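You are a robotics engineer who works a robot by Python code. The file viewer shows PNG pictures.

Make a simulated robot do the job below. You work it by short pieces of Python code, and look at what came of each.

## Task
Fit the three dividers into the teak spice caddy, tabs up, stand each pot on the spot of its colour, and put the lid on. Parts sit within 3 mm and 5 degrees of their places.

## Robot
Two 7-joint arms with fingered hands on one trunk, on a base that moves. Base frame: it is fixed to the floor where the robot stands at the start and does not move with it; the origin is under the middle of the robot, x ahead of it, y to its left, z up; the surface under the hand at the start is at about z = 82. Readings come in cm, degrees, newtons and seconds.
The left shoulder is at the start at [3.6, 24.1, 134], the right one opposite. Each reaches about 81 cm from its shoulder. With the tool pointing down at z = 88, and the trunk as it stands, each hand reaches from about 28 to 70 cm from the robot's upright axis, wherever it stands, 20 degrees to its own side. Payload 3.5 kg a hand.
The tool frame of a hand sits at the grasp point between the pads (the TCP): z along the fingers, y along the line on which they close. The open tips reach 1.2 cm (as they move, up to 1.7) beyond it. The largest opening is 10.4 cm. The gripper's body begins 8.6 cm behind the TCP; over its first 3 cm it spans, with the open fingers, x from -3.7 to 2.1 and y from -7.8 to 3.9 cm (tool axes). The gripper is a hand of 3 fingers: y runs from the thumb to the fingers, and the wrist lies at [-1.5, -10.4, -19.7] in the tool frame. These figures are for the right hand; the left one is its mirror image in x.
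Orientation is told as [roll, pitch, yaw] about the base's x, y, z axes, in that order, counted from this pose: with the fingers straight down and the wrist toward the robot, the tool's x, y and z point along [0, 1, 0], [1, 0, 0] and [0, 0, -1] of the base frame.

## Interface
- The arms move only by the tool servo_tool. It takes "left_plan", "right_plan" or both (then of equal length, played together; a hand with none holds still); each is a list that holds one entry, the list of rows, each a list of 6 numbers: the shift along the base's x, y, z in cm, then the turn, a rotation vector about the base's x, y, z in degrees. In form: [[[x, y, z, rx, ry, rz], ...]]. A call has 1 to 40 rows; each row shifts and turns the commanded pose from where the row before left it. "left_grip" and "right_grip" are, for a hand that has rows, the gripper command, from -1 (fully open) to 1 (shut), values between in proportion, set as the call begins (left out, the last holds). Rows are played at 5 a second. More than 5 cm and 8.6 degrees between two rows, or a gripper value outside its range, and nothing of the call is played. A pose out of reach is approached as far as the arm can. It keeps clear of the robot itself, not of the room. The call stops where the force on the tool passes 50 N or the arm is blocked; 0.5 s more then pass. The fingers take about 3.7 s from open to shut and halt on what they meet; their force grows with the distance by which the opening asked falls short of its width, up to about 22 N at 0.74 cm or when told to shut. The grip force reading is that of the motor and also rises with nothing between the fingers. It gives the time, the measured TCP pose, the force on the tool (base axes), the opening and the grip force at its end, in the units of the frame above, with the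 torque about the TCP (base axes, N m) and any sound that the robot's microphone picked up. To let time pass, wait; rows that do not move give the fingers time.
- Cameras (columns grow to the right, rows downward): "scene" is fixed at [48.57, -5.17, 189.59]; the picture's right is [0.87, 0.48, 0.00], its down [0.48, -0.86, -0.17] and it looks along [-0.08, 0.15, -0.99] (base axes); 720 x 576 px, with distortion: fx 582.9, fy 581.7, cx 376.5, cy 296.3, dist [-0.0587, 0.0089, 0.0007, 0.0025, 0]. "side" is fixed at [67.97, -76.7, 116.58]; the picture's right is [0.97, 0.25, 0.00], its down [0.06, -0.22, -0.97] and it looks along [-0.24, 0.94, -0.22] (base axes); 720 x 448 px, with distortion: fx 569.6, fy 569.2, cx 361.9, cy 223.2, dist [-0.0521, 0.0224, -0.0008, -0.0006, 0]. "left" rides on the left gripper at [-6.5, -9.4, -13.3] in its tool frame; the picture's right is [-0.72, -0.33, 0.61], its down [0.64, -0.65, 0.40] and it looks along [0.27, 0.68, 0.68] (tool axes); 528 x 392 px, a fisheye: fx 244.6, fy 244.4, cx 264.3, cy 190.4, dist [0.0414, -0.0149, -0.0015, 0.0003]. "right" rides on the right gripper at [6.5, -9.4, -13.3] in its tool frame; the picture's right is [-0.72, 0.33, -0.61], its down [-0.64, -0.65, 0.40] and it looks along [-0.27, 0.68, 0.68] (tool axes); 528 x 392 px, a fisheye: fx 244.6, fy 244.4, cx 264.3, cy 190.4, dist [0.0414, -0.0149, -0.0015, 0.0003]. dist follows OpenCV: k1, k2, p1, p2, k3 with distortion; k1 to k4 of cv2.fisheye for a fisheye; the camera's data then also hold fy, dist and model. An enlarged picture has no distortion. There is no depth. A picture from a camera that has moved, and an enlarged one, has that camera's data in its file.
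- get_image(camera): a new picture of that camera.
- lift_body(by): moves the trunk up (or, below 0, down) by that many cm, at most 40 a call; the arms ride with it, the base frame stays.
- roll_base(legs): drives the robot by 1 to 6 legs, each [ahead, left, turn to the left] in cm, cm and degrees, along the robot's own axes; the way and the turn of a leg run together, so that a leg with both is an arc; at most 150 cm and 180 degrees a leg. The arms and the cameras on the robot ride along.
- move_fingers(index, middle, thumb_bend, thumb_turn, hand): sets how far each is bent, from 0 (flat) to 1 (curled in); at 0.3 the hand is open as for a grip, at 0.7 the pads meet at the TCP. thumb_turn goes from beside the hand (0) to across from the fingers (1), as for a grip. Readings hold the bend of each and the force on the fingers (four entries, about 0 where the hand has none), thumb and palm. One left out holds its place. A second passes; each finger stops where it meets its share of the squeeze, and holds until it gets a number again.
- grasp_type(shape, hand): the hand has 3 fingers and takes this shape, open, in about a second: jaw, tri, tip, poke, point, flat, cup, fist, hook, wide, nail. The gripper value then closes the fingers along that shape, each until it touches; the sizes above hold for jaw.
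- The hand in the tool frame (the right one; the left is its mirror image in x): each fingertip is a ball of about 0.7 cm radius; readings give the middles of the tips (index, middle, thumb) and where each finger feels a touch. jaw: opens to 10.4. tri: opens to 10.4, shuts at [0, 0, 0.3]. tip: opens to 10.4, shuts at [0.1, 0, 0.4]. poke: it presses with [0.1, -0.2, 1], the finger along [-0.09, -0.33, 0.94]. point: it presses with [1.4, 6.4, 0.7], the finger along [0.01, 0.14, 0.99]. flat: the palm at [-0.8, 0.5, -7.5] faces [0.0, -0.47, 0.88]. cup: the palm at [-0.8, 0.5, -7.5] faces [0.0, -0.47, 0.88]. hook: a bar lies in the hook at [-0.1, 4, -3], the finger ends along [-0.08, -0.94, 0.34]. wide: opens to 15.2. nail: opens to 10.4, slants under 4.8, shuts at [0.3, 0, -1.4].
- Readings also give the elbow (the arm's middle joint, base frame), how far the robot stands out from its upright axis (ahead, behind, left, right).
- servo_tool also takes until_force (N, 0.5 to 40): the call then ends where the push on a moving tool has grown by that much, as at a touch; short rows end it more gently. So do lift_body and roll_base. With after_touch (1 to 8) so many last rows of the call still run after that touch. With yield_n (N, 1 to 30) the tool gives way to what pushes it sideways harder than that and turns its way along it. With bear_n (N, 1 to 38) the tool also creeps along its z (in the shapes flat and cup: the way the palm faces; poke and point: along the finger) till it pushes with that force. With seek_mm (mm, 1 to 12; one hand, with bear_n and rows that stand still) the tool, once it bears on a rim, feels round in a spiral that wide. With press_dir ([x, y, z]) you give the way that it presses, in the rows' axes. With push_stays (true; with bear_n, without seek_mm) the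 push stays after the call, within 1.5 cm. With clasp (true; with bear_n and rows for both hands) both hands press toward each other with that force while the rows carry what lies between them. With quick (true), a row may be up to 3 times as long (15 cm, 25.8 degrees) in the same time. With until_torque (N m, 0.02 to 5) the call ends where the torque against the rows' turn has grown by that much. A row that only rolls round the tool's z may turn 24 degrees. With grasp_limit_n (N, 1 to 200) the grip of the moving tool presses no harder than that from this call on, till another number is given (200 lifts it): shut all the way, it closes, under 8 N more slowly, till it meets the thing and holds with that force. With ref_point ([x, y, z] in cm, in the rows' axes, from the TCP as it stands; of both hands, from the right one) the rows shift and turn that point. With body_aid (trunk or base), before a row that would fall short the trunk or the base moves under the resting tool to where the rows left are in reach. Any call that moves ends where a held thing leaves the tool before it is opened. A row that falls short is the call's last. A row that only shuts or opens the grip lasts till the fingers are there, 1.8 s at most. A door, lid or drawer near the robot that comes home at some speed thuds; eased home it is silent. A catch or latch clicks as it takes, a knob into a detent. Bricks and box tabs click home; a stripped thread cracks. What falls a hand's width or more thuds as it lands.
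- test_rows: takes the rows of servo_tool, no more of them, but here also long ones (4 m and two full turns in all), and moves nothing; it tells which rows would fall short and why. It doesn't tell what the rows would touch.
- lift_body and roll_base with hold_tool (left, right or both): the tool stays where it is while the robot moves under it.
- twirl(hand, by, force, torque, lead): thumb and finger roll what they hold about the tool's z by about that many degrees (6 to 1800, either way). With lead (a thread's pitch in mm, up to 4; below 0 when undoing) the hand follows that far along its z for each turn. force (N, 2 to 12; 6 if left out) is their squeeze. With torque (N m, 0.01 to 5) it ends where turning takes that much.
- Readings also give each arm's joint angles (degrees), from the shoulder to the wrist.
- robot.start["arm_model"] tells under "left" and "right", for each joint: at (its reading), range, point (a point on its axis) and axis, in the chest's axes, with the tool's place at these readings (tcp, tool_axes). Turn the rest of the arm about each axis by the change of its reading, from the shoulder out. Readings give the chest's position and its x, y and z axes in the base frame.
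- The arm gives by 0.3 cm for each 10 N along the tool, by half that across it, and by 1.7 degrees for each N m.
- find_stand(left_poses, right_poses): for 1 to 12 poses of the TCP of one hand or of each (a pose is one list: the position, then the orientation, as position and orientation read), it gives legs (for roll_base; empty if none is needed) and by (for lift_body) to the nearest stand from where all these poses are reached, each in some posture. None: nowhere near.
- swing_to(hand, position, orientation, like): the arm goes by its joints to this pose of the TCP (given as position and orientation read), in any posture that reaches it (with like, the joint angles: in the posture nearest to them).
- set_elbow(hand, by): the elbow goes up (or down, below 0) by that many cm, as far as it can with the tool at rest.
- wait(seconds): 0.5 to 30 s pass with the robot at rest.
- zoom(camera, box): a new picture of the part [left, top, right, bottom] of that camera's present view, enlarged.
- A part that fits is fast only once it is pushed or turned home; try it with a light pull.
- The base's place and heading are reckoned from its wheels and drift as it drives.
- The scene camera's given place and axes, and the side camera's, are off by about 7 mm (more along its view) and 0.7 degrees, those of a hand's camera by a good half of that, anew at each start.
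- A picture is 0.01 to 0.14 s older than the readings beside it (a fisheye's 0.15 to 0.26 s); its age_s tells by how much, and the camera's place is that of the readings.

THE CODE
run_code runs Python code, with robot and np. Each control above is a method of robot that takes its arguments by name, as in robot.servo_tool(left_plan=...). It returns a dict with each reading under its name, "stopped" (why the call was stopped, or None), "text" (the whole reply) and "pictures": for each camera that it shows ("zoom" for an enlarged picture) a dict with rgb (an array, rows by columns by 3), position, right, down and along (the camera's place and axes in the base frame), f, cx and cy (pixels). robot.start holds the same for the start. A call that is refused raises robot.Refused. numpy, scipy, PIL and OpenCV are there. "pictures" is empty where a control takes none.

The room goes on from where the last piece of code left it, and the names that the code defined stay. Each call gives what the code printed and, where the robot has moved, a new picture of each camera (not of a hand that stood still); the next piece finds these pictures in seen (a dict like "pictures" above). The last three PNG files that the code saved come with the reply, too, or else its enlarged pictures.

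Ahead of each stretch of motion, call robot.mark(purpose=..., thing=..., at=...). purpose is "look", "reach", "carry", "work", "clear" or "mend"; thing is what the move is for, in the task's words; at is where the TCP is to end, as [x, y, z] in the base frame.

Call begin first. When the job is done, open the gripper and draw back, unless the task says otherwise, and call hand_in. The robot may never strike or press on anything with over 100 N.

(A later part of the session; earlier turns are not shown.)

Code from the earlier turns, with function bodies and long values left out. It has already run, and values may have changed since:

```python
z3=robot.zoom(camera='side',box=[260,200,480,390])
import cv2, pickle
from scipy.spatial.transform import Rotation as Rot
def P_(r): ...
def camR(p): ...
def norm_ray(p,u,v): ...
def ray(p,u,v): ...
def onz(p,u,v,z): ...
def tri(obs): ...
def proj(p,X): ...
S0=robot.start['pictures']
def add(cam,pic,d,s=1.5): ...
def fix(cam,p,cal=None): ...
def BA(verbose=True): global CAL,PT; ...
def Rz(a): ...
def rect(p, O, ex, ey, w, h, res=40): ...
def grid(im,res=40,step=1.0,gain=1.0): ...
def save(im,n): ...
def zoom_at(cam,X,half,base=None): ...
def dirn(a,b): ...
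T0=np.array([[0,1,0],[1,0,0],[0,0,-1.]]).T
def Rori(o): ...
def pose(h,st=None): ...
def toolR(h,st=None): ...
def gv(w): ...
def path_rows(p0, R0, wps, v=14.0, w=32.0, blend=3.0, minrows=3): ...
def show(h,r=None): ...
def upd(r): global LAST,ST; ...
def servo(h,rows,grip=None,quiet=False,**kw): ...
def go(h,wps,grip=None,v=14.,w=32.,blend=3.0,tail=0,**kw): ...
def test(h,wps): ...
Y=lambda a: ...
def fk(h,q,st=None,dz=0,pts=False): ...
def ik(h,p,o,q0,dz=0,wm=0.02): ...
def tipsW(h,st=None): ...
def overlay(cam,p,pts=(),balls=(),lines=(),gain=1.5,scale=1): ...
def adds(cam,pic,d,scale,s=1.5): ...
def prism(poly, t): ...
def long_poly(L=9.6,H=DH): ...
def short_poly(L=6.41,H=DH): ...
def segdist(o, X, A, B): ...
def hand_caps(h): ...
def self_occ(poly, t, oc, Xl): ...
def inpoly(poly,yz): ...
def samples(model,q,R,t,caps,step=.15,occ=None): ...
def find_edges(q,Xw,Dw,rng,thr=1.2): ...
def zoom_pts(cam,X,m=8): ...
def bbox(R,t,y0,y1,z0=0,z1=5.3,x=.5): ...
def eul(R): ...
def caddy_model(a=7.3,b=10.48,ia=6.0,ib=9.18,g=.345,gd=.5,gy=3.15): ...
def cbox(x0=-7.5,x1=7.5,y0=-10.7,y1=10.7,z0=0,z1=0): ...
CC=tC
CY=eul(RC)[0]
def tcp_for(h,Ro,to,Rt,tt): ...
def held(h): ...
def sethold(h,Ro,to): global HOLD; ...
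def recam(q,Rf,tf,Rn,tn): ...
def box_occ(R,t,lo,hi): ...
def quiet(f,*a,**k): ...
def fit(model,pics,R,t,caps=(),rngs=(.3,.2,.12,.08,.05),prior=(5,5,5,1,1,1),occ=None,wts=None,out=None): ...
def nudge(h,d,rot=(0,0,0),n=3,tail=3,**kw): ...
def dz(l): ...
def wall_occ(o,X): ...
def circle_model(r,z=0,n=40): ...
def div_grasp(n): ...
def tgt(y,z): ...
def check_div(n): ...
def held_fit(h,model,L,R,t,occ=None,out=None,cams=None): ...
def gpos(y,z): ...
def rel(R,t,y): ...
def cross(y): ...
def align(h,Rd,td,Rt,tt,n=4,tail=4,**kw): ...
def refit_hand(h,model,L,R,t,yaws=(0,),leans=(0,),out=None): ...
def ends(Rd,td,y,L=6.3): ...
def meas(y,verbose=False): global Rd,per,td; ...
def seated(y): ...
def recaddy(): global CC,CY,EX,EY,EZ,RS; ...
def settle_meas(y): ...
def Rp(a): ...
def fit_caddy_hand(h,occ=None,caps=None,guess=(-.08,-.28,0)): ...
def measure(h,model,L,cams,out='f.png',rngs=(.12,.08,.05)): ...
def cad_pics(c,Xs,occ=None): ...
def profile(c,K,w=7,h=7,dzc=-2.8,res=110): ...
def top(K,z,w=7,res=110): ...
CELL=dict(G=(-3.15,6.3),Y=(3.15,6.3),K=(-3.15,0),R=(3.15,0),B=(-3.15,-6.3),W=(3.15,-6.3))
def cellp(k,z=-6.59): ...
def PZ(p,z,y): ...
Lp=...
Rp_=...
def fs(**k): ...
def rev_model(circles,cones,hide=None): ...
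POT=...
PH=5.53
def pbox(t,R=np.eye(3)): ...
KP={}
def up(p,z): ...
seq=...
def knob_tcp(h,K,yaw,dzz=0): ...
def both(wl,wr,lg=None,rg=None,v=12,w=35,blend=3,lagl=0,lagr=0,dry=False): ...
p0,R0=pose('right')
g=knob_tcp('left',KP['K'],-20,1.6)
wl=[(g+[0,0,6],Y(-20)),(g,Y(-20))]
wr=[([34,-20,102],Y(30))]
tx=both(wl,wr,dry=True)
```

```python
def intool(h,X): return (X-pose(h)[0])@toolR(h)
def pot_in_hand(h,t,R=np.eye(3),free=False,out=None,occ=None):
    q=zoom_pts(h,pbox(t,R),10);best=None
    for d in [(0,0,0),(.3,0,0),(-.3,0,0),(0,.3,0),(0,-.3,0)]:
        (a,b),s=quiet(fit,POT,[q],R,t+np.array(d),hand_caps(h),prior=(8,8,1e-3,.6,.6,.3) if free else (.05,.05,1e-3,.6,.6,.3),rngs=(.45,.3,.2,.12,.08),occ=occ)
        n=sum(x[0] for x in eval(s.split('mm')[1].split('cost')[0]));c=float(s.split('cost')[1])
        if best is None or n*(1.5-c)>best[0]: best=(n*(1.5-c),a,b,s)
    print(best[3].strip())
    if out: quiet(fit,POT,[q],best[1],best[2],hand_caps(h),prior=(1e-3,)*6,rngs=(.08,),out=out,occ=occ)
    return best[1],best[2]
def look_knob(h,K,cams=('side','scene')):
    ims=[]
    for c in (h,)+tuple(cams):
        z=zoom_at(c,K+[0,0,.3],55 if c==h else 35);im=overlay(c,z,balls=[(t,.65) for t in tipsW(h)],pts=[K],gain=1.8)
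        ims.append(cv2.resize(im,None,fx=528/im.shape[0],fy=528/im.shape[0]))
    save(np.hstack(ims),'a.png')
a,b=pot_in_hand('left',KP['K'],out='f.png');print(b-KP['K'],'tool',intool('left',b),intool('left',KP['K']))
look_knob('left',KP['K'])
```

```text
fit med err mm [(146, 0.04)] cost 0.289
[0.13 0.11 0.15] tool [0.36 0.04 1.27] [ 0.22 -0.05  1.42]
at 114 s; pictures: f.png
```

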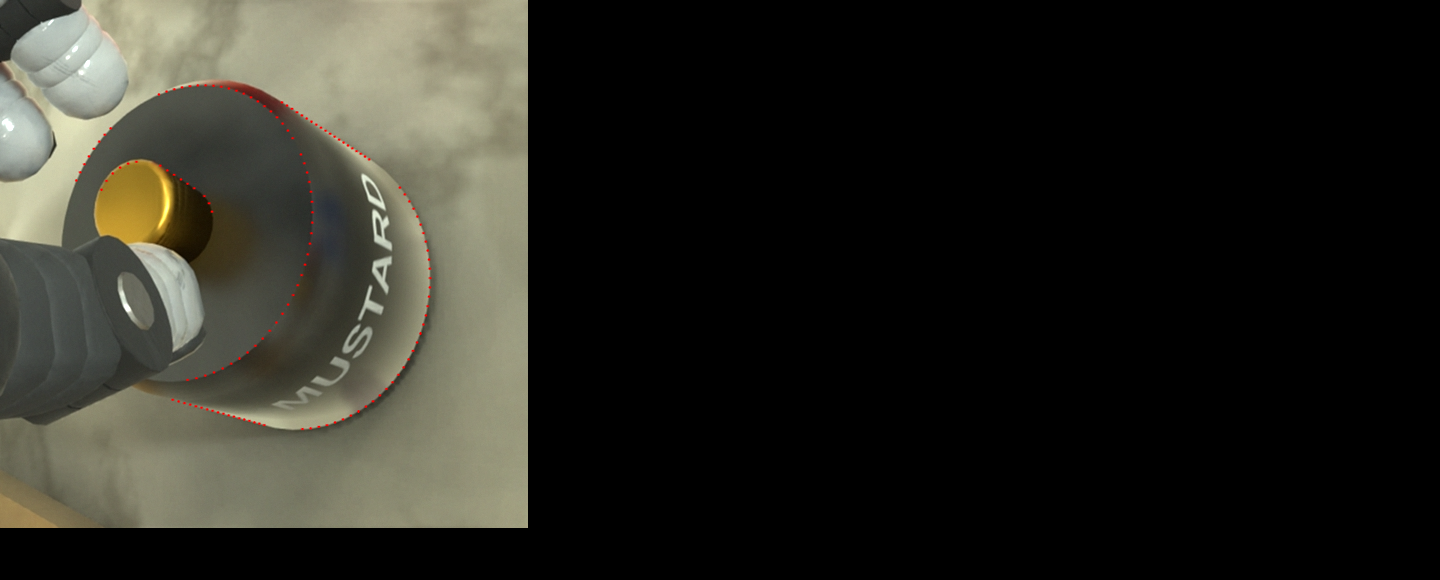

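View /workdir/runs/start0/a.png

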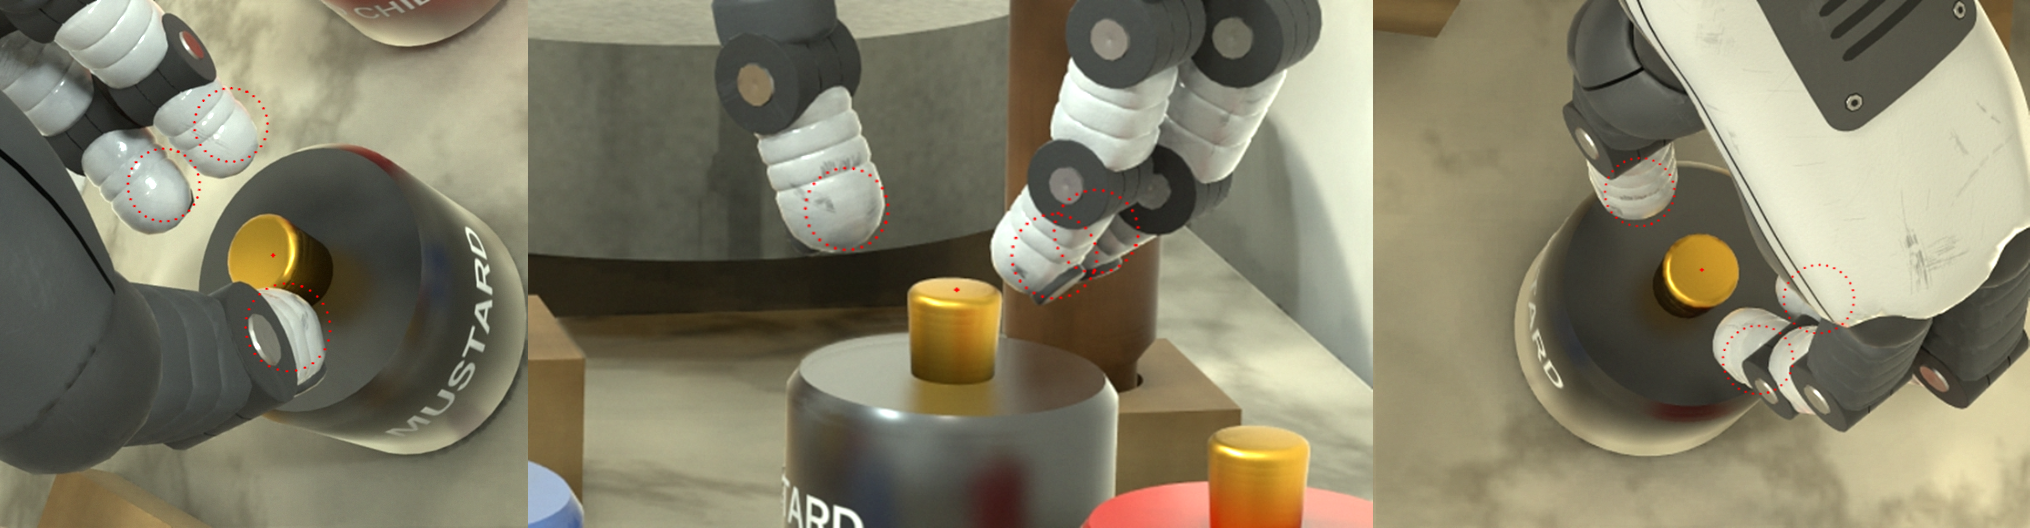

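```python
KT=dict(left=np.array([.35,.18,-.25]))   # where the hand camera should see the knob top at the grasp
def descend_grip(h,b,lim=8):
    d=toolR(h)@(intool(h,b)-KT[h]);p0,R0=pose(h)
    r=go(h,[(p0+d*[1,1,.4],R0),(p0+d,R0)],v=3,blend=.4)
    if max(r[h+'_finger forces'])>1.0: print('TOUCH',r.get(h+'_touch'));return False
    r=servo(h,[[0.]*6]*3,grip=1,grasp_limit_n=lim)
    return r[h+'_finger forces'][4]>3
ok=descend_grip('left',b)
a,b=pot_in_hand('left',KP['K']+[.13,.11,.15],free=True);print(eul(a),b-KP['K'],'tool',intool('left',b))
look_knob('left',KP['K'])
```

```text
left t 115.1 stop None | pos [57.57, 28.05, 87.56] ori [-0.2, 0.3, -19.9] F [-0.1, -0.2, -0.9] T [-0.02, 0.0, -0.02] gap 2.21 gf 0.1
   tips [[-0.56, 1.95, 0.39], [1.13, 1.87, 0.37], [0.02, -1.92, 0.34]] ff [0.0, 0.1, 0.0, 0.0, 0.0, 0.0] q [33.7, 21.8, -19.7, 61.3, 39.3, -51.8, -18.3] elbow [20.76, 34.33, 111.38]
    left joints allow a turn about the tool's z of [30.0, -100.0]
left t 116.7 stop None | pos [57.6, 28.02, 87.52] ori [-0.2, 0.3, -19.9] F [0.2, 0.2, 0.3] T [-0.01, -0.03, -0.02] gap 0.69 gf 5.6
   tips [[-0.62, 1.08, 0.38], [1.1, 0.98, 0.44], [-0.05, -1.06, 0.31]] ff [3.3, 2.1, 0.0, 0.0, 4.8, 0.1] q [33.7, 21.7, -19.7, 61.1, 39.3, -51.7, -18.4] elbow [20.76, 34.33, 111.38]
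    left_mean force [-0.2, -0.3, 0.32]
    left_touch [[-0.24, 0.72, 0.37], [0.75, 0.55, 0.43], [0.07, -0.62, 0.27]]
    left joints allow a turn about the tool's z of [30.0, -100.0]
fit med err mm [(129, 0.04)] cost 0.203
[-0.    0.47 -0.01] [-0.34  0.28  0.13] tool [ 0.37 -0.22 -0.16]
at 117 s; pictures: scene, left, side
```

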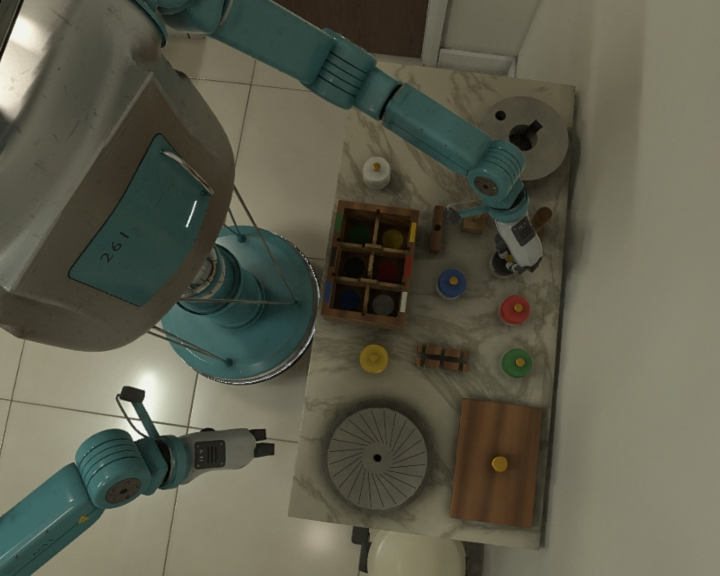

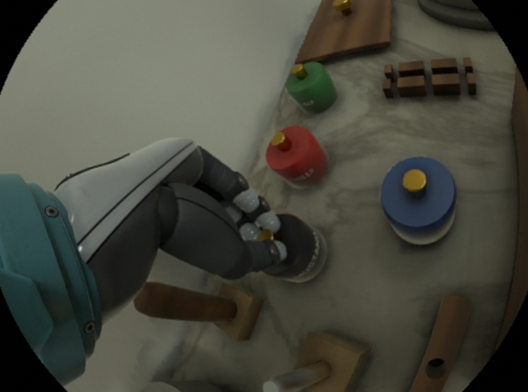

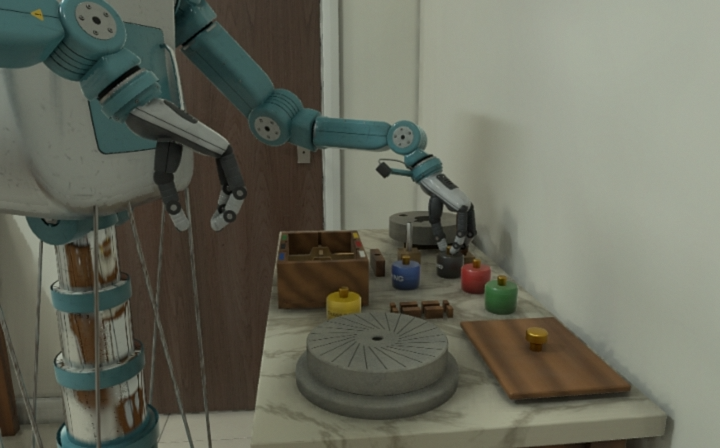

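```python
KT['left']=np.array([.37,-.12,-.22])
robot.mark(purpose='carry',thing='black pot',at=[float(x) for x in up(cellp('K'),88.8)])
sethold('left',a,b)
r=servo('left',dz([.1,.3,.5,.6,.6]))
a,b=pot_in_hand('left',held('left')[1],free=True,out='f.png');print(eul(a),'tool',intool('left',b))
```

```text
left t 118.2 stop None | pos [57.52, 27.91, 89.71] ori [-0.2, 0.3, -19.8] F [-0.1, 0.7, -1.4] T [-0.02, 0.02, 0.02] gap 0.54 gf 8.0
   tips [[-0.62, 1.08, 0.38], [1.1, 0.98, 0.44], [-0.05, -1.06, 0.31]] ff [4.4, 3.4, 0.0, 0.1, 6.9, 0.1] q [33.6, 22.8, -19.5, 66.0, 38.4, -55.5, -15.6] elbow [20.54, 34.8, 111.42]
    left_touch [[-0.29, 0.8, 0.38], [0.72, 0.61, 0.31], [0.1, -0.55, 0.29]]
    left joints allow a turn about the tool's z of [40.0, -100.0]
fit med err mm [(124, 0.03)] cost 0.264
[0.01 1.49 0.91] tool [ 0.25  0.15 -0.28]
at 118 s; pictures: scene, left, side, f.png
```

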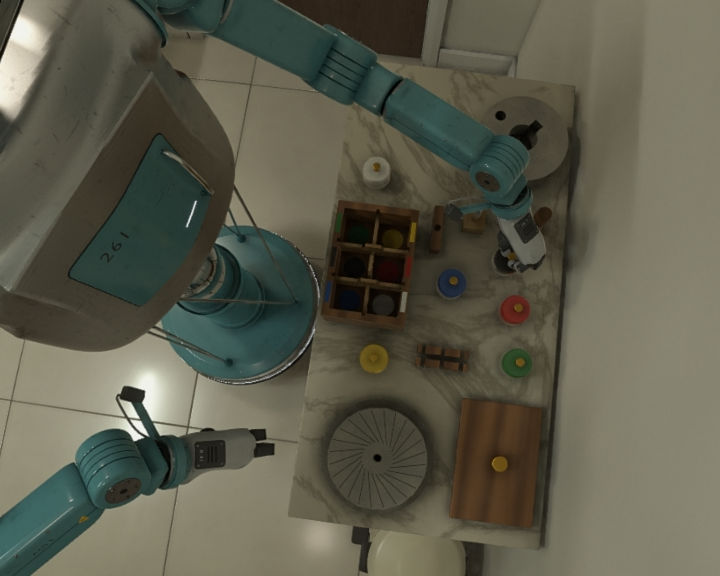

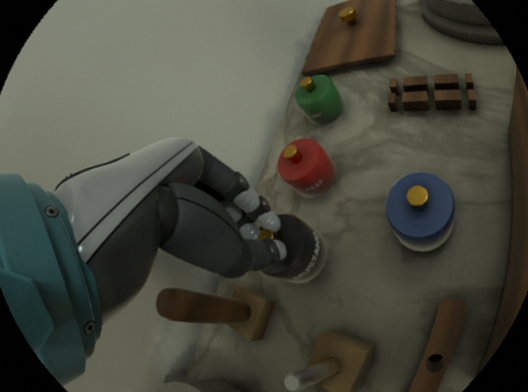

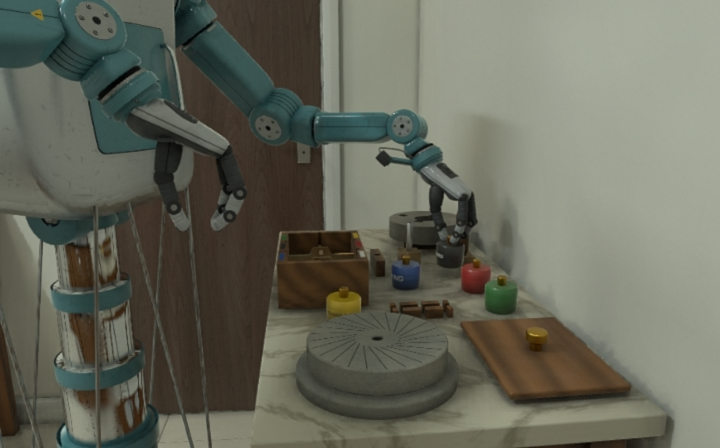

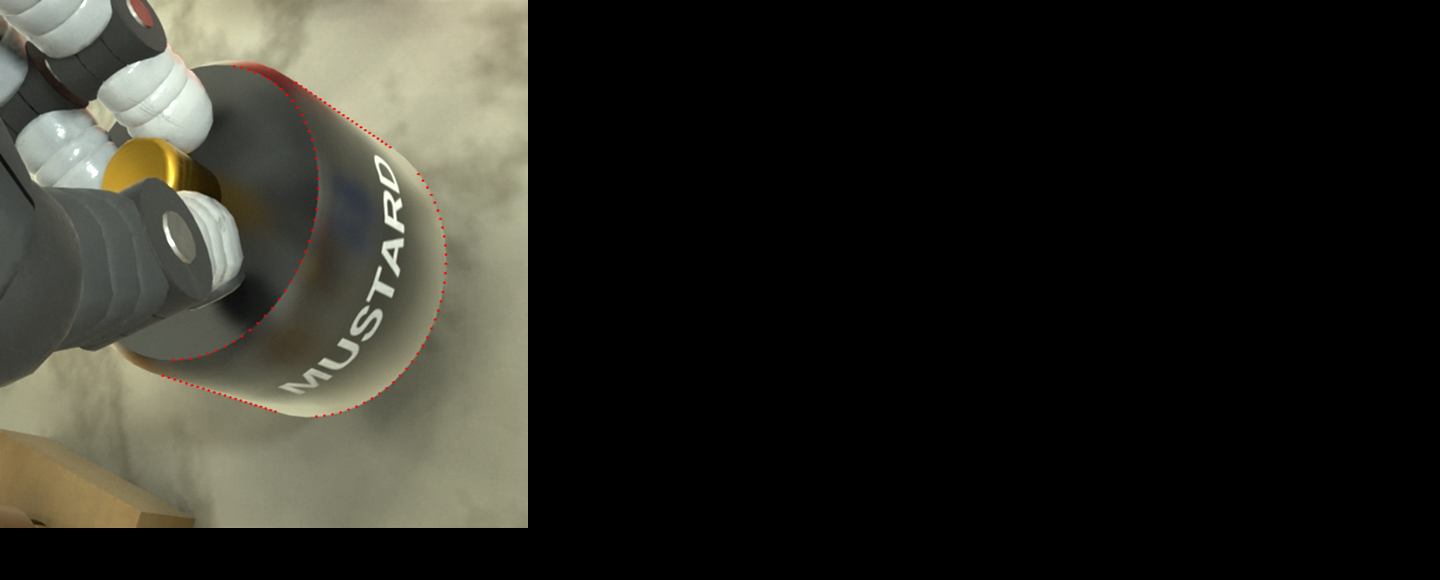

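```python
KT['left']=np.array([.3,0.0,-.25]);sethold('left',a,b)
OFF=dict(left=np.array([.05,.08,.1]),right=np.array([-.08,-.3,0]))
def level_to(ax):
    v=np.cross(ax,[0,0,1.]);return Rot.from_rotvec(v/max(np.linalg.norm(v),1e-9)*np.arcsin(np.linalg.norm(v)))
def pot_tcp(h,a,b,K,yaw=None):
    p,R=pose(h);D=level_to(a[:,2])
    if yaw is not None: D=Rot.from_euler('z',yaw-(D*R).as_euler('xyz',degrees=True)[2],degrees=True)*D
    return K+D.apply(p-b),D*R
def cyl_occ(a,b):
    return lambda o,X: segdist(o,X,b-a[:,2]*2.5,b-a[:,2]*4.4)<3.05
def pot_over(h,k,out='f.png',cams=('side','scene')):
    (a,b),s=quiet(pot_in_hand,h,held(h)[1],held(h)[0],free=True);sethold(h,a,b);print('in tool',intool(h,b),s.strip())
    Rf,tf,s=fit_caddy_hand(h,cyl_occ(a,b),guess=OFF[h]);print('caddy seen',eul(Rf),tf-CC,s.strip());OFF[h]=tf-CC
    pics=[recam(zoom_pts(h,pbox(b,a),10),Rf,tf,Rz(CY),CC)]
    D=Rz(CY)@Rf.T;a,b=D@a,CC+D@(b-tf)
    rp=lambda a,b:print('tilt',np.degrees(a[:,2]@Rz(CY))[:2],'bottom',(b-a[:,2]*PH-cellp(k))@Rz(CY))
    rp(a,b)
    for c in cams: pics+=quiet(cad_pics,c,[pbox(b,a)],cyl_occ(a,b))[0]
    a,b=fit(POT,pics,a,b,hand_caps(h),prior=(3,3,1e-3,.3,.3,.3),rngs=(.2,.12,.08),out=out,occ=wall_occ);rp(a,b)
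    return a,b
def carry(h,k,yaw,via=()):
    pT,RT=pot_tcp(h,*held(h),cellp(k,.5+PH)+OFF[h],yaw);p0,R0=pose(h)
    WP=[(up(p0,pT[2]+1.5),R0)]+list(via)+[(pT+[0,0,1.3],RT),(pT,RT)]
    tx=robot.test_rows(**{h+'_plan':[path_rows(p0,R0,WP,v=11,w=30,blend=2.5)[:39]+dz([-7.2])]})['text']
    if 'every row' not in tx: print(tx);return False
    r=go(h,WP,v=11,w=30,blend=2.5);upd(robot.wait(seconds=.5));return True
recaddy()
if carry('left','K',-62): a,b=pot_over('left','K')
```

```text
caddy moved 0.0 [ 0.02 -0.05  0.  ] fit med err mm [(494, 0.07), (501, 0.04)] cost 0.469
left t 122.5 stop None | pos [32.97, 14.41, 95.61] ori [-0.4, -1.7, -62.4] F [0.1, -0.1, -0.5] T [0.01, 0.02, 0.01] gap 0.65 gf 8.7
   tips [[-0.62, 1.08, 0.38], [1.1, 0.98, 0.44], [-0.05, -1.06, 0.31]] ff [5.6, 4.2, 0.0, 0.1, 7.2, 0.1] q [5.4, 37.1, -25.1, 124.9, 50.9, -70.6, -22.2] elbow [7.46, 41.57, 109.38]
    left_touch [[-0.17, 0.67, 0.35], [0.78, 0.65, 0.35], [0.08, -0.48, 0.29]]
    left joints allow a turn about the tool's z of [230.0, -80.0]
in tool [ 0.35 -0.04 -0.33] fit med err mm [(128, 0.02)] cost 0.1
caddy seen [20.33  0.19 -0.07] [0.14 0.13 0.14] fit med err mm [(427, 0.06), (263, 0.03)] cost 0.122
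tilt [0.26 1.37] bottom [-0.18  0.07  6.95]
fit med err mm [(128, 0.06), (147, 0.1)] cost 0.444
tilt [0.37 1.28] bottom [-0.15  0.05  6.87]
at 123 s; pictures: scene, left, side, f.png
```

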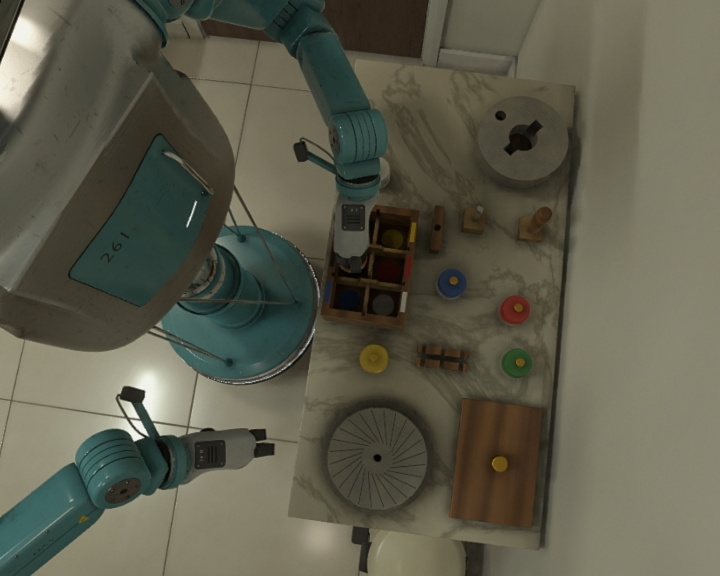

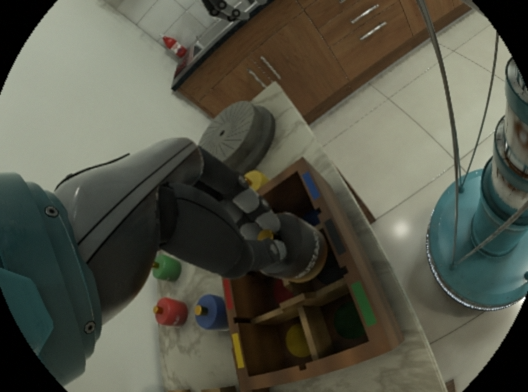

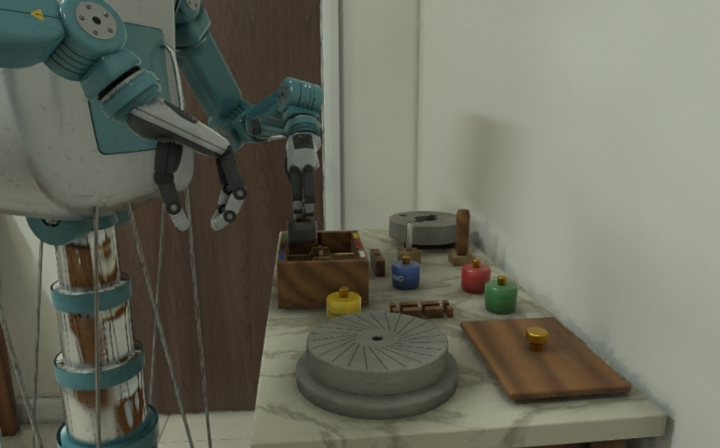

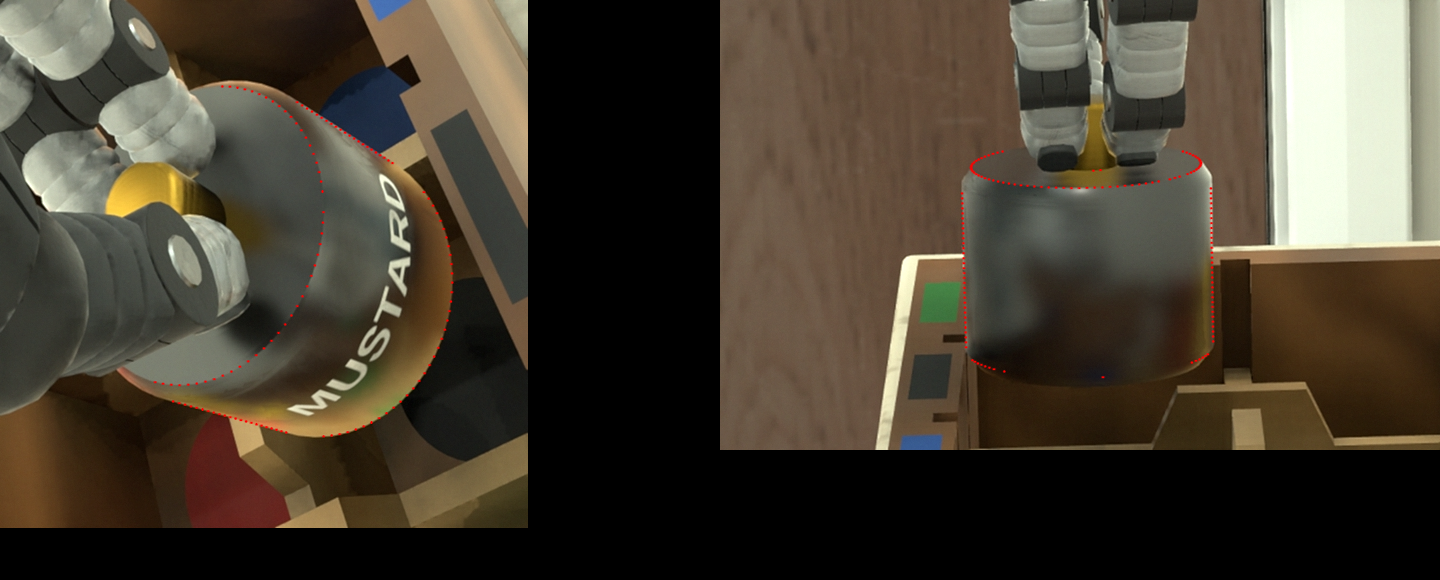

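```python
def lower(h,k,a,b,bias=(0,0),f=2.0):
    z=(b-a[:,2]*PH-cellp(k))[2]
    pT,RT=pot_tcp(h,a,b,cellp(k,-6.59+z-.35+PH)+Rz(CY)@[*bias,0]);p,R=pose(h)
    row=np.r_[pT-p,(RT*R.inv()).as_rotvec(degrees=True)];rest=z-.35
    rows=[[float(x) for x in row*w] for w in([.3,.3,.1,.3,.3,.3],[.4,.4,.3,.4,.4,.4],[.3,.3,.6,.3,.3,.3])]
    n=int(np.ceil((rest-.9)/.42));rows+=dz([-(rest-.9)/n]*n+[-.3,-.2,-.15]+[-.1]*7)
    r=servo(h,rows,until_force=f);print('went down',round(p[2]-pose(h)[0][2],2),'of',round(z,2));return r
def pot_down(h,k,out='f.png'):
    a,b=held(h);Rf,tf,s=fit_caddy_hand(h,None,guess=OFF[h]);print('caddy seen',eul(Rf),tf-CC,s.strip())
    D=Rz(CY)@Rf.T;q=recam(zoom_pts(h,pbox(b,a),25),Rf,tf,Rz(CY),CC);a,b=D@a,CC+D@(b-tf)
    print('by hold: tilt',np.degrees(a[:,2]@Rz(CY))[:2],'bottom',(b-a[:,2]*PH-cellp(k))@Rz(CY))
    pics=[q]+quiet(cad_pics,'scene',[pbox(b,a)+[0,0,1]])[0]
    a,b=fit(POT,pics,a,b,hand_caps(h),prior=(1,1,1e-3,.3,.3,.3),rngs=(.2,.12,.08),out=out,occ=lambda o,X:wall_occ(o,X)|(X[:,2]<CC[2]-2.7))
    print('seen: tilt',np.degrees(a[:,2]@Rz(CY))[:2],'bottom',(b-a[:,2]*PH-cellp(k))@Rz(CY))
r=lower('left','K',a,b)
pot_down('left','K')
```

```text
left t 128.6 stop stopped in row 25 (left hand): the force on the tool changed by as much as was asked; the commanded pose now lies on the row's line, as far along as the tool got | pos [33.26, 14.23, 88.89] ori [0.1, -0.6, -62.4] F [0.0, 0.3, 0.9] T [-0.03, 0.0, -0.03] gap 0.65 gf 8.0
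   tips [[-0.62, 1.08, 0.38], [1.1, 0.98, 0.44], [-0.05, -1.06, 0.31]] ff [4.5, 3.4, 0.0, 0.0, 6.8, 0.0] q [2.7, 33.7, -28.3, 113.7, 47.3, -62.0, -30.1] elbow [5.98, 39.82, 108.23]
    left_touch [[-0.3, 0.67, 0.27], [0.69, 0.67, 0.38], [0.05, -0.49, 0.25]]
    left joints allow a turn about the tool's z of [220.0, -70.0]
    stopped in row 25 (left hand) the force on the tool changed by as much as was asked; the commanded pose now lies on the row's line, as far along as the tool got
went down 6.74 of 6.87
caddy seen [20.38  0.24  0.07] [ 0.24  0.03 -0.02] fit med err mm [(369, 0.06), (256, 0.04)] cost 0.224
by hold: tilt [-0.14  0.36] bottom [0.03 0.05 0.37]
fit med err mm [(31, 0.03)] cost 0.166
seen: tilt [0.68 0.05] bottom [-0.11  0.12  0.37]
at 129 s; pictures: scene, left, side, f.png
```

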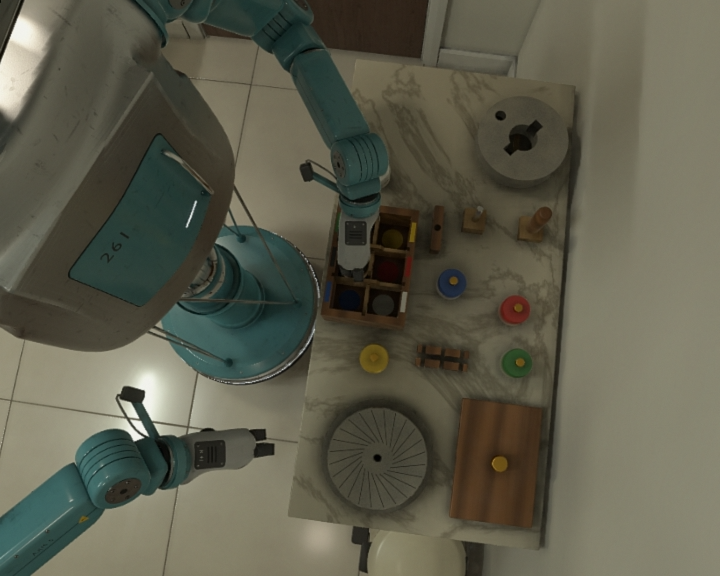

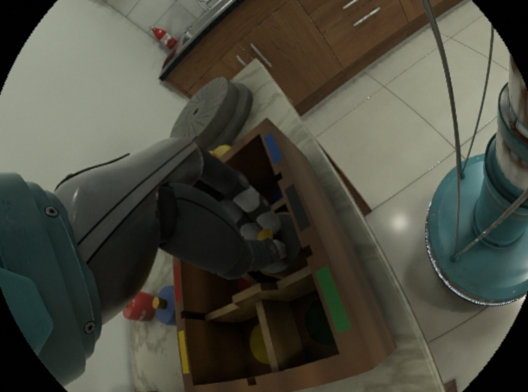

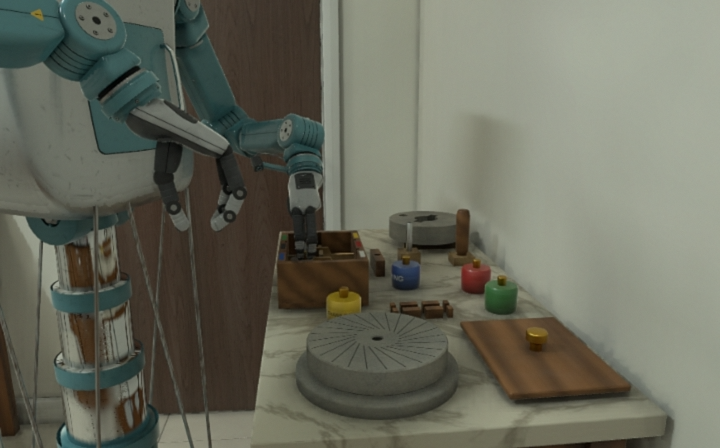

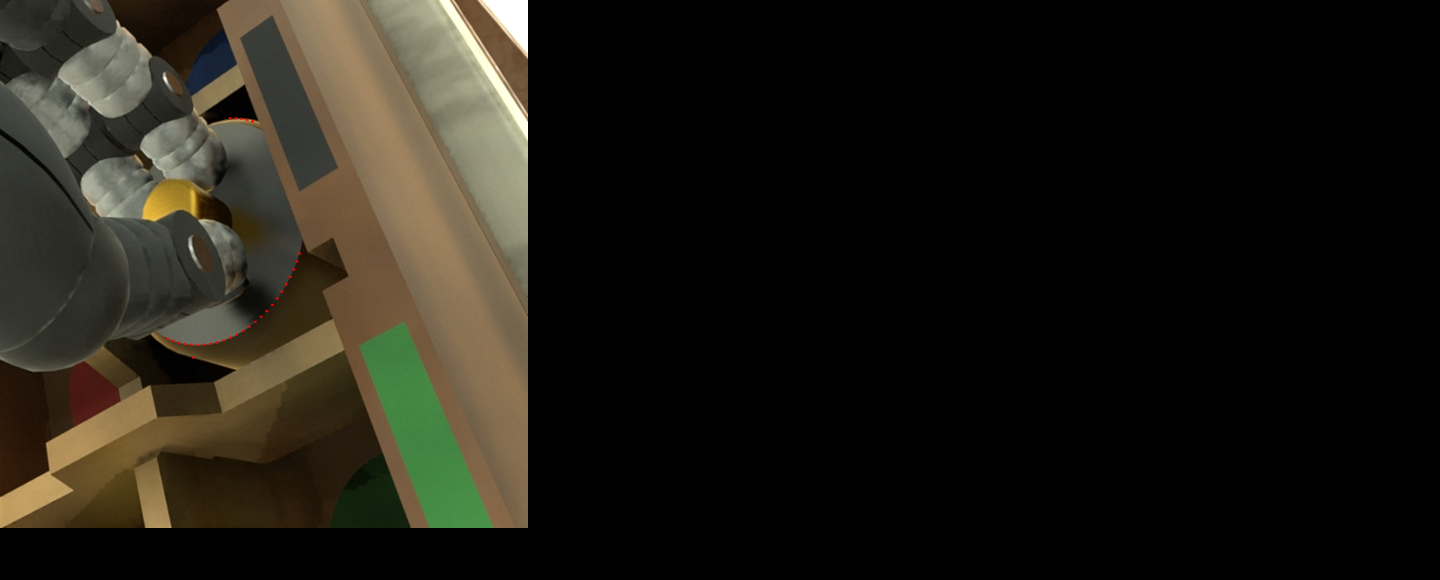

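```python
NAME=dict(K='black pot',R='red pot',G='green pot',Y='yellow pot',B='blue pot',W='white pot')
def release(h,k,w):
    p0,R0=pose(h);robot.mark(purpose='clear',thing=NAME[k],at=[float(x) for x in up(p0,93.5)])
    return servo(h,[[0.]*6]*1,grip=gv(w))
def approach(h,k,yaw,z=93.5,via=(),grip=None):
    p0,R0=pose(h);g=knob_tcp(h,KP[k]+OFFP[h],yaw,1.5)
    WP=[(up(p0,z),R0)]+list(via)+[(up(g,z),Y(yaw)),(g,Y(yaw))]
    tx=robot.test_rows(**{h+'_plan':[path_rows(p0,R0,WP,v=13,w=36,blend=2.2)[:39]+dz([-1.7])]})['text']
    if 'every row' not in tx: print(tx);return None
    robot.mark(purpose='reach',thing=NAME[k],at=[float(x) for x in g-[0,0,1.6]])
    go(h,WP,v=13,w=36,blend=2.2,grip=grip);upd(robot.wait(seconds=.5))
    a,b=pot_in_hand(h,KP[k]+OFFP[h],out='f.png');print(b-KP[k],'tool',intool(h,b));return b
OFFP=dict(left=np.array([.15,.05,.1]),right=np.array([-.1,-.15,0]))
def check_cells(ks,out='c.png'):
    pics=quiet(cad_pics,'scene',[cbox(y0=-3.5),cbox(y1=3.5)])[0];TOPM=rev_model([(2.39,-1.36,'all'),(.65,-1.36,'near'),(.7,-.08,'far')],[],hide=(.73,-.3,-1.3))
    for k in ks:
        (a,b),s=quiet(fit,TOPM,pics,np.eye(3),cellp(k,-6.57+PH),prior=(1e-3,1e-3,1e-3,.5,.5,1e-3),rngs=(.35,.25,.15,.08));print(k,(b-cellp(k,-6.57+PH))@Rz(CY),s.strip())
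    if out: save(np.clip(np.hstack([q['rgb'] for q in pics])*1.5,0,255).astype(np.uint8),out)
r=release('left','K',2.2)
b=approach('left','R',-8)
check_cells('K')
```

```text
left t 129.7 stop None | pos [33.25, 14.25, 88.87] ori [0.1, -0.6, -62.4] F [0.3, -0.1, 0.0] T [0.03, 0.02, -0.04] gap 2.11 gf 0.0
   tips [[-0.61, 1.86, 0.4], [1.19, 1.78, 0.34], [0.05, -1.88, 0.32]] ff [0.0, 0.0, 0.1, 0.1, 0.0, 0.0] q [2.7, 33.7, -28.3, 113.7, 47.3, -62.0, -30.1] elbow [5.98, 39.82, 108.23]
    left_mean force [0.03, -0.36, 0.17]
    left joints allow a turn about the tool's z of [220.0, -70.0]
left t 134.0 stop None | pos [62.96, 20.81, 89.01] ori [0.0, 0.1, -7.7] F [0.6, 0.2, -0.3] T [0.01, 0.0, 0.03] gap 2.14 gf 0.1
   tips [[-0.61, 1.86, 0.4], [1.19, 1.78, 0.34], [0.05, -1.88, 0.32]] ff [0.0, 0.1, 0.0, 0.0, 0.0, 0.0] q [44.4, 8.4, -21.8, 47.1, 18.8, -48.7, 2.8] elbow [25.73, 27.44, 113.49]
    left joints allow a turn about the tool's z of [30.0, -50.0]
fit med err mm [(151, 0.04)] cost 0.253
[ 0.   -0.03  0.2 ] tool [0.15 0.03 1.3 ]
K [ 0.14 -0.01  0.  ] fit med err mm [(117, 0.13), (117, 0.12)] cost 0.824
at 134 s; pictures: scene, left, side, f.png, c.png
```

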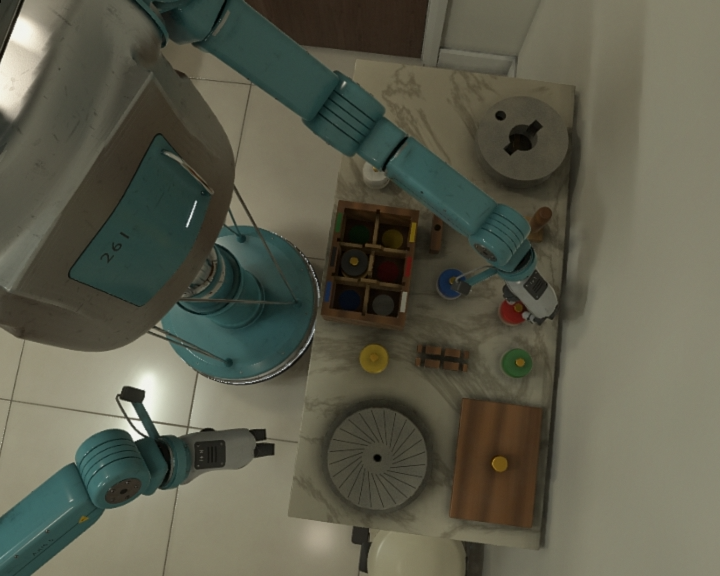

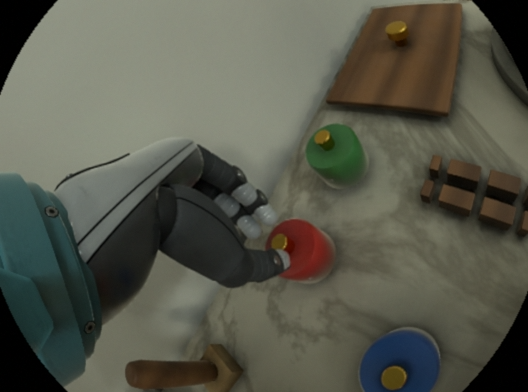

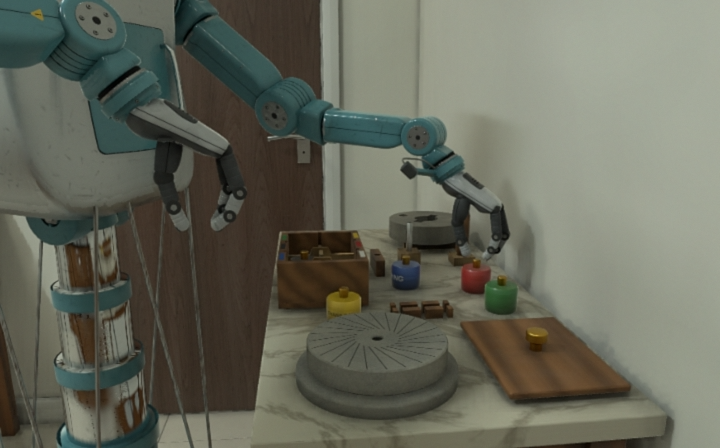

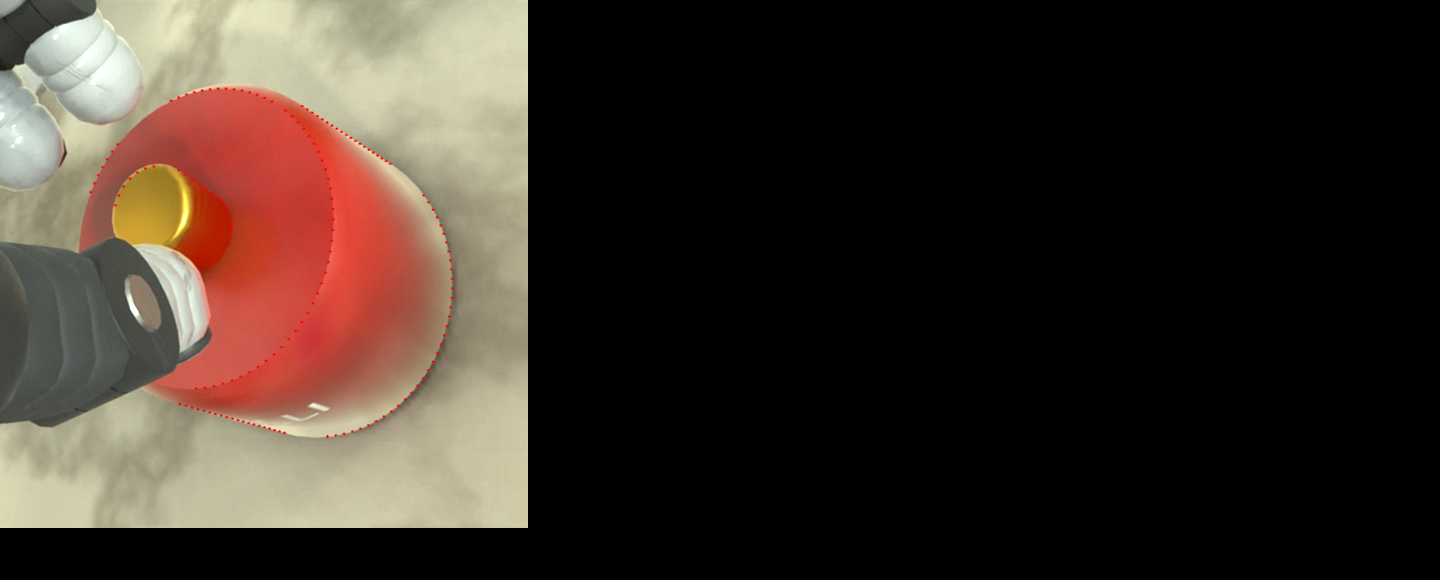

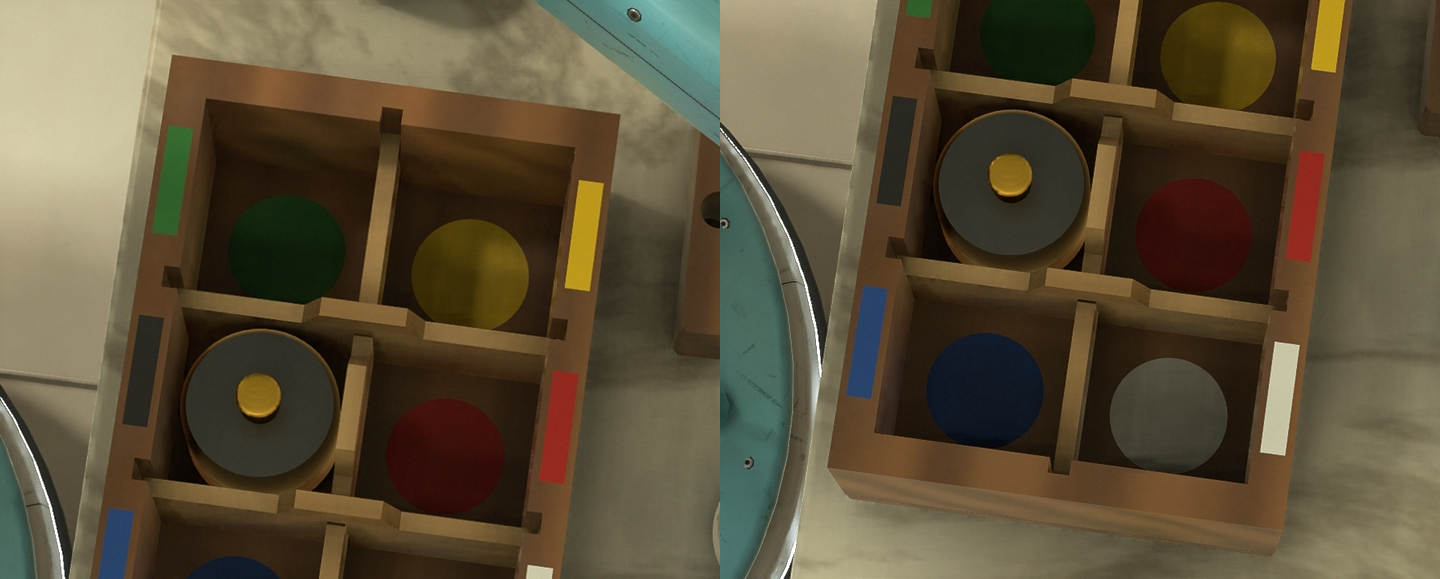

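```python
def descend_grip(h,b,lim=8,grip=None):
    d=toolR(h)@(intool(h,b)-KT[h]);p0,R0=pose(h)
    r=go(h,[(p0+d*[1,1,.4],R0),(p0+d,R0)],v=3,blend=.4,grip=grip)
    if max(r[h+'_finger forces'])>1.0: print('TOUCH',r.get(h+'_touch'));return False
    r=servo(h,[[0.]*6]*5,grip=1,grasp_limit_n=lim);f=r[h+'_finger forces']
    a,b=pot_in_hand(h,pose(h)[0]+toolR(h)@KT[h],free=True);sethold(h,a,b);print('held',eul(a),intool(h,b))
    return f[4]>4 and min(f[:2])>1 and a[2,2]>np.cos(np.radians(6))
if descend_grip('left',b):
    robot.mark(purpose='carry',thing='red pot',at=[float(x) for x in up(cellp('R'),88.9)])
    if carry('left','R',-70): a,b=pot_over('left','R')
```

```text
left t 135.9 stop None | pos [62.99, 20.71, 87.46] ori [0.0, 0.1, -7.7] F [0.0, -0.6, 0.0] T [0.02, -0.01, -0.01] gap 2.14 gf 0.2
   tips [[-0.61, 1.86, 0.4], [1.19, 1.78, 0.34], [0.05, -1.88, 0.32]] ff [0.0, 0.0, 0.0, 0.0, 0.0, 0.0] q [44.8, 7.5, -21.9, 43.1, 18.9, -45.4, 2.0] elbow [25.63, 26.88, 113.52]
    left joints allow a turn about the tool's z of [20.0, -50.0]
left t 138.0 stop None | pos [62.99, 20.71, 87.45] ori [0.0, 0.1, -7.7] F [-0.8, 0.4, -0.8] T [0.05, -0.04, -0.06] gap 0.77 gf 5.4
   tips [[-0.56, 1.14, 0.39], [1.05, 0.94, 0.43], [-0.01, -1.17, 0.25]] ff [3.3, 2.1, 0.1, 0.1, 4.4, 0.1] q [44.8, 7.5, -21.9, 43.1, 18.9, -45.4, 2.0] elbow [25.63, 26.88, 113.52]
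    left_mean force [-0.01, 0.05, 0.03]
    left_touch [[-0.29, 0.74, 0.4], [0.67, 0.49, 0.43], [0.09, -0.58, 0.19]]
    left joints allow a turn about the tool's z of [20.0, -50.0]
fit med err mm [(124, 0.04)] cost 0.165
held [0.   0.03 0.26] [ 0.27  0.01 -0.24]
left t 142.2 stop None | pos [39.22, 16.48, 95.92] ori [-0.7, 0.1, -70.3] F [0.1, 0.1, -0.3] T [-0.01, -0.02, 0.0] gap 0.62 gf 8.3
   tips [[-0.56, 1.14, 0.39], [1.05, 0.94, 0.43], [-0.01, -1.17, 0.25]] ff [4.9, 2.5, 0.0, 0.1, 6.1, 0.0] q [18.8, 34.1, -25.3, 108.7, 61.8, -76.8, -37.2] elbow [13.24, 40.39, 109.81]
    left_touch [[-0.26, 0.7, 0.31], [0.67, 0.43, 0.39], [0.05, -0.61, 0.37]]
    left joints allow a turn about the tool's z of [170.0, -110.0]
in tool [ 0.51 -0.08 -0.31] fit med err mm [(121, 0.03)] cost 0.159
caddy seen [20.41 -0.04 -0.04] [0.39 0.12 0.07] fit med err mm [(467, 0.09), (307, 0.03)] cost 0.275
tilt [-0.25 -0.93] bottom [0.13 0.15 7.33]
fit med err mm [(125, 0.06), (156, 0.06)] cost 0.426
tilt [-0.22 -1.09] bottom [0.17 0.1  7.21]
at 143 s; pictures: scene, left, side, f.png
```

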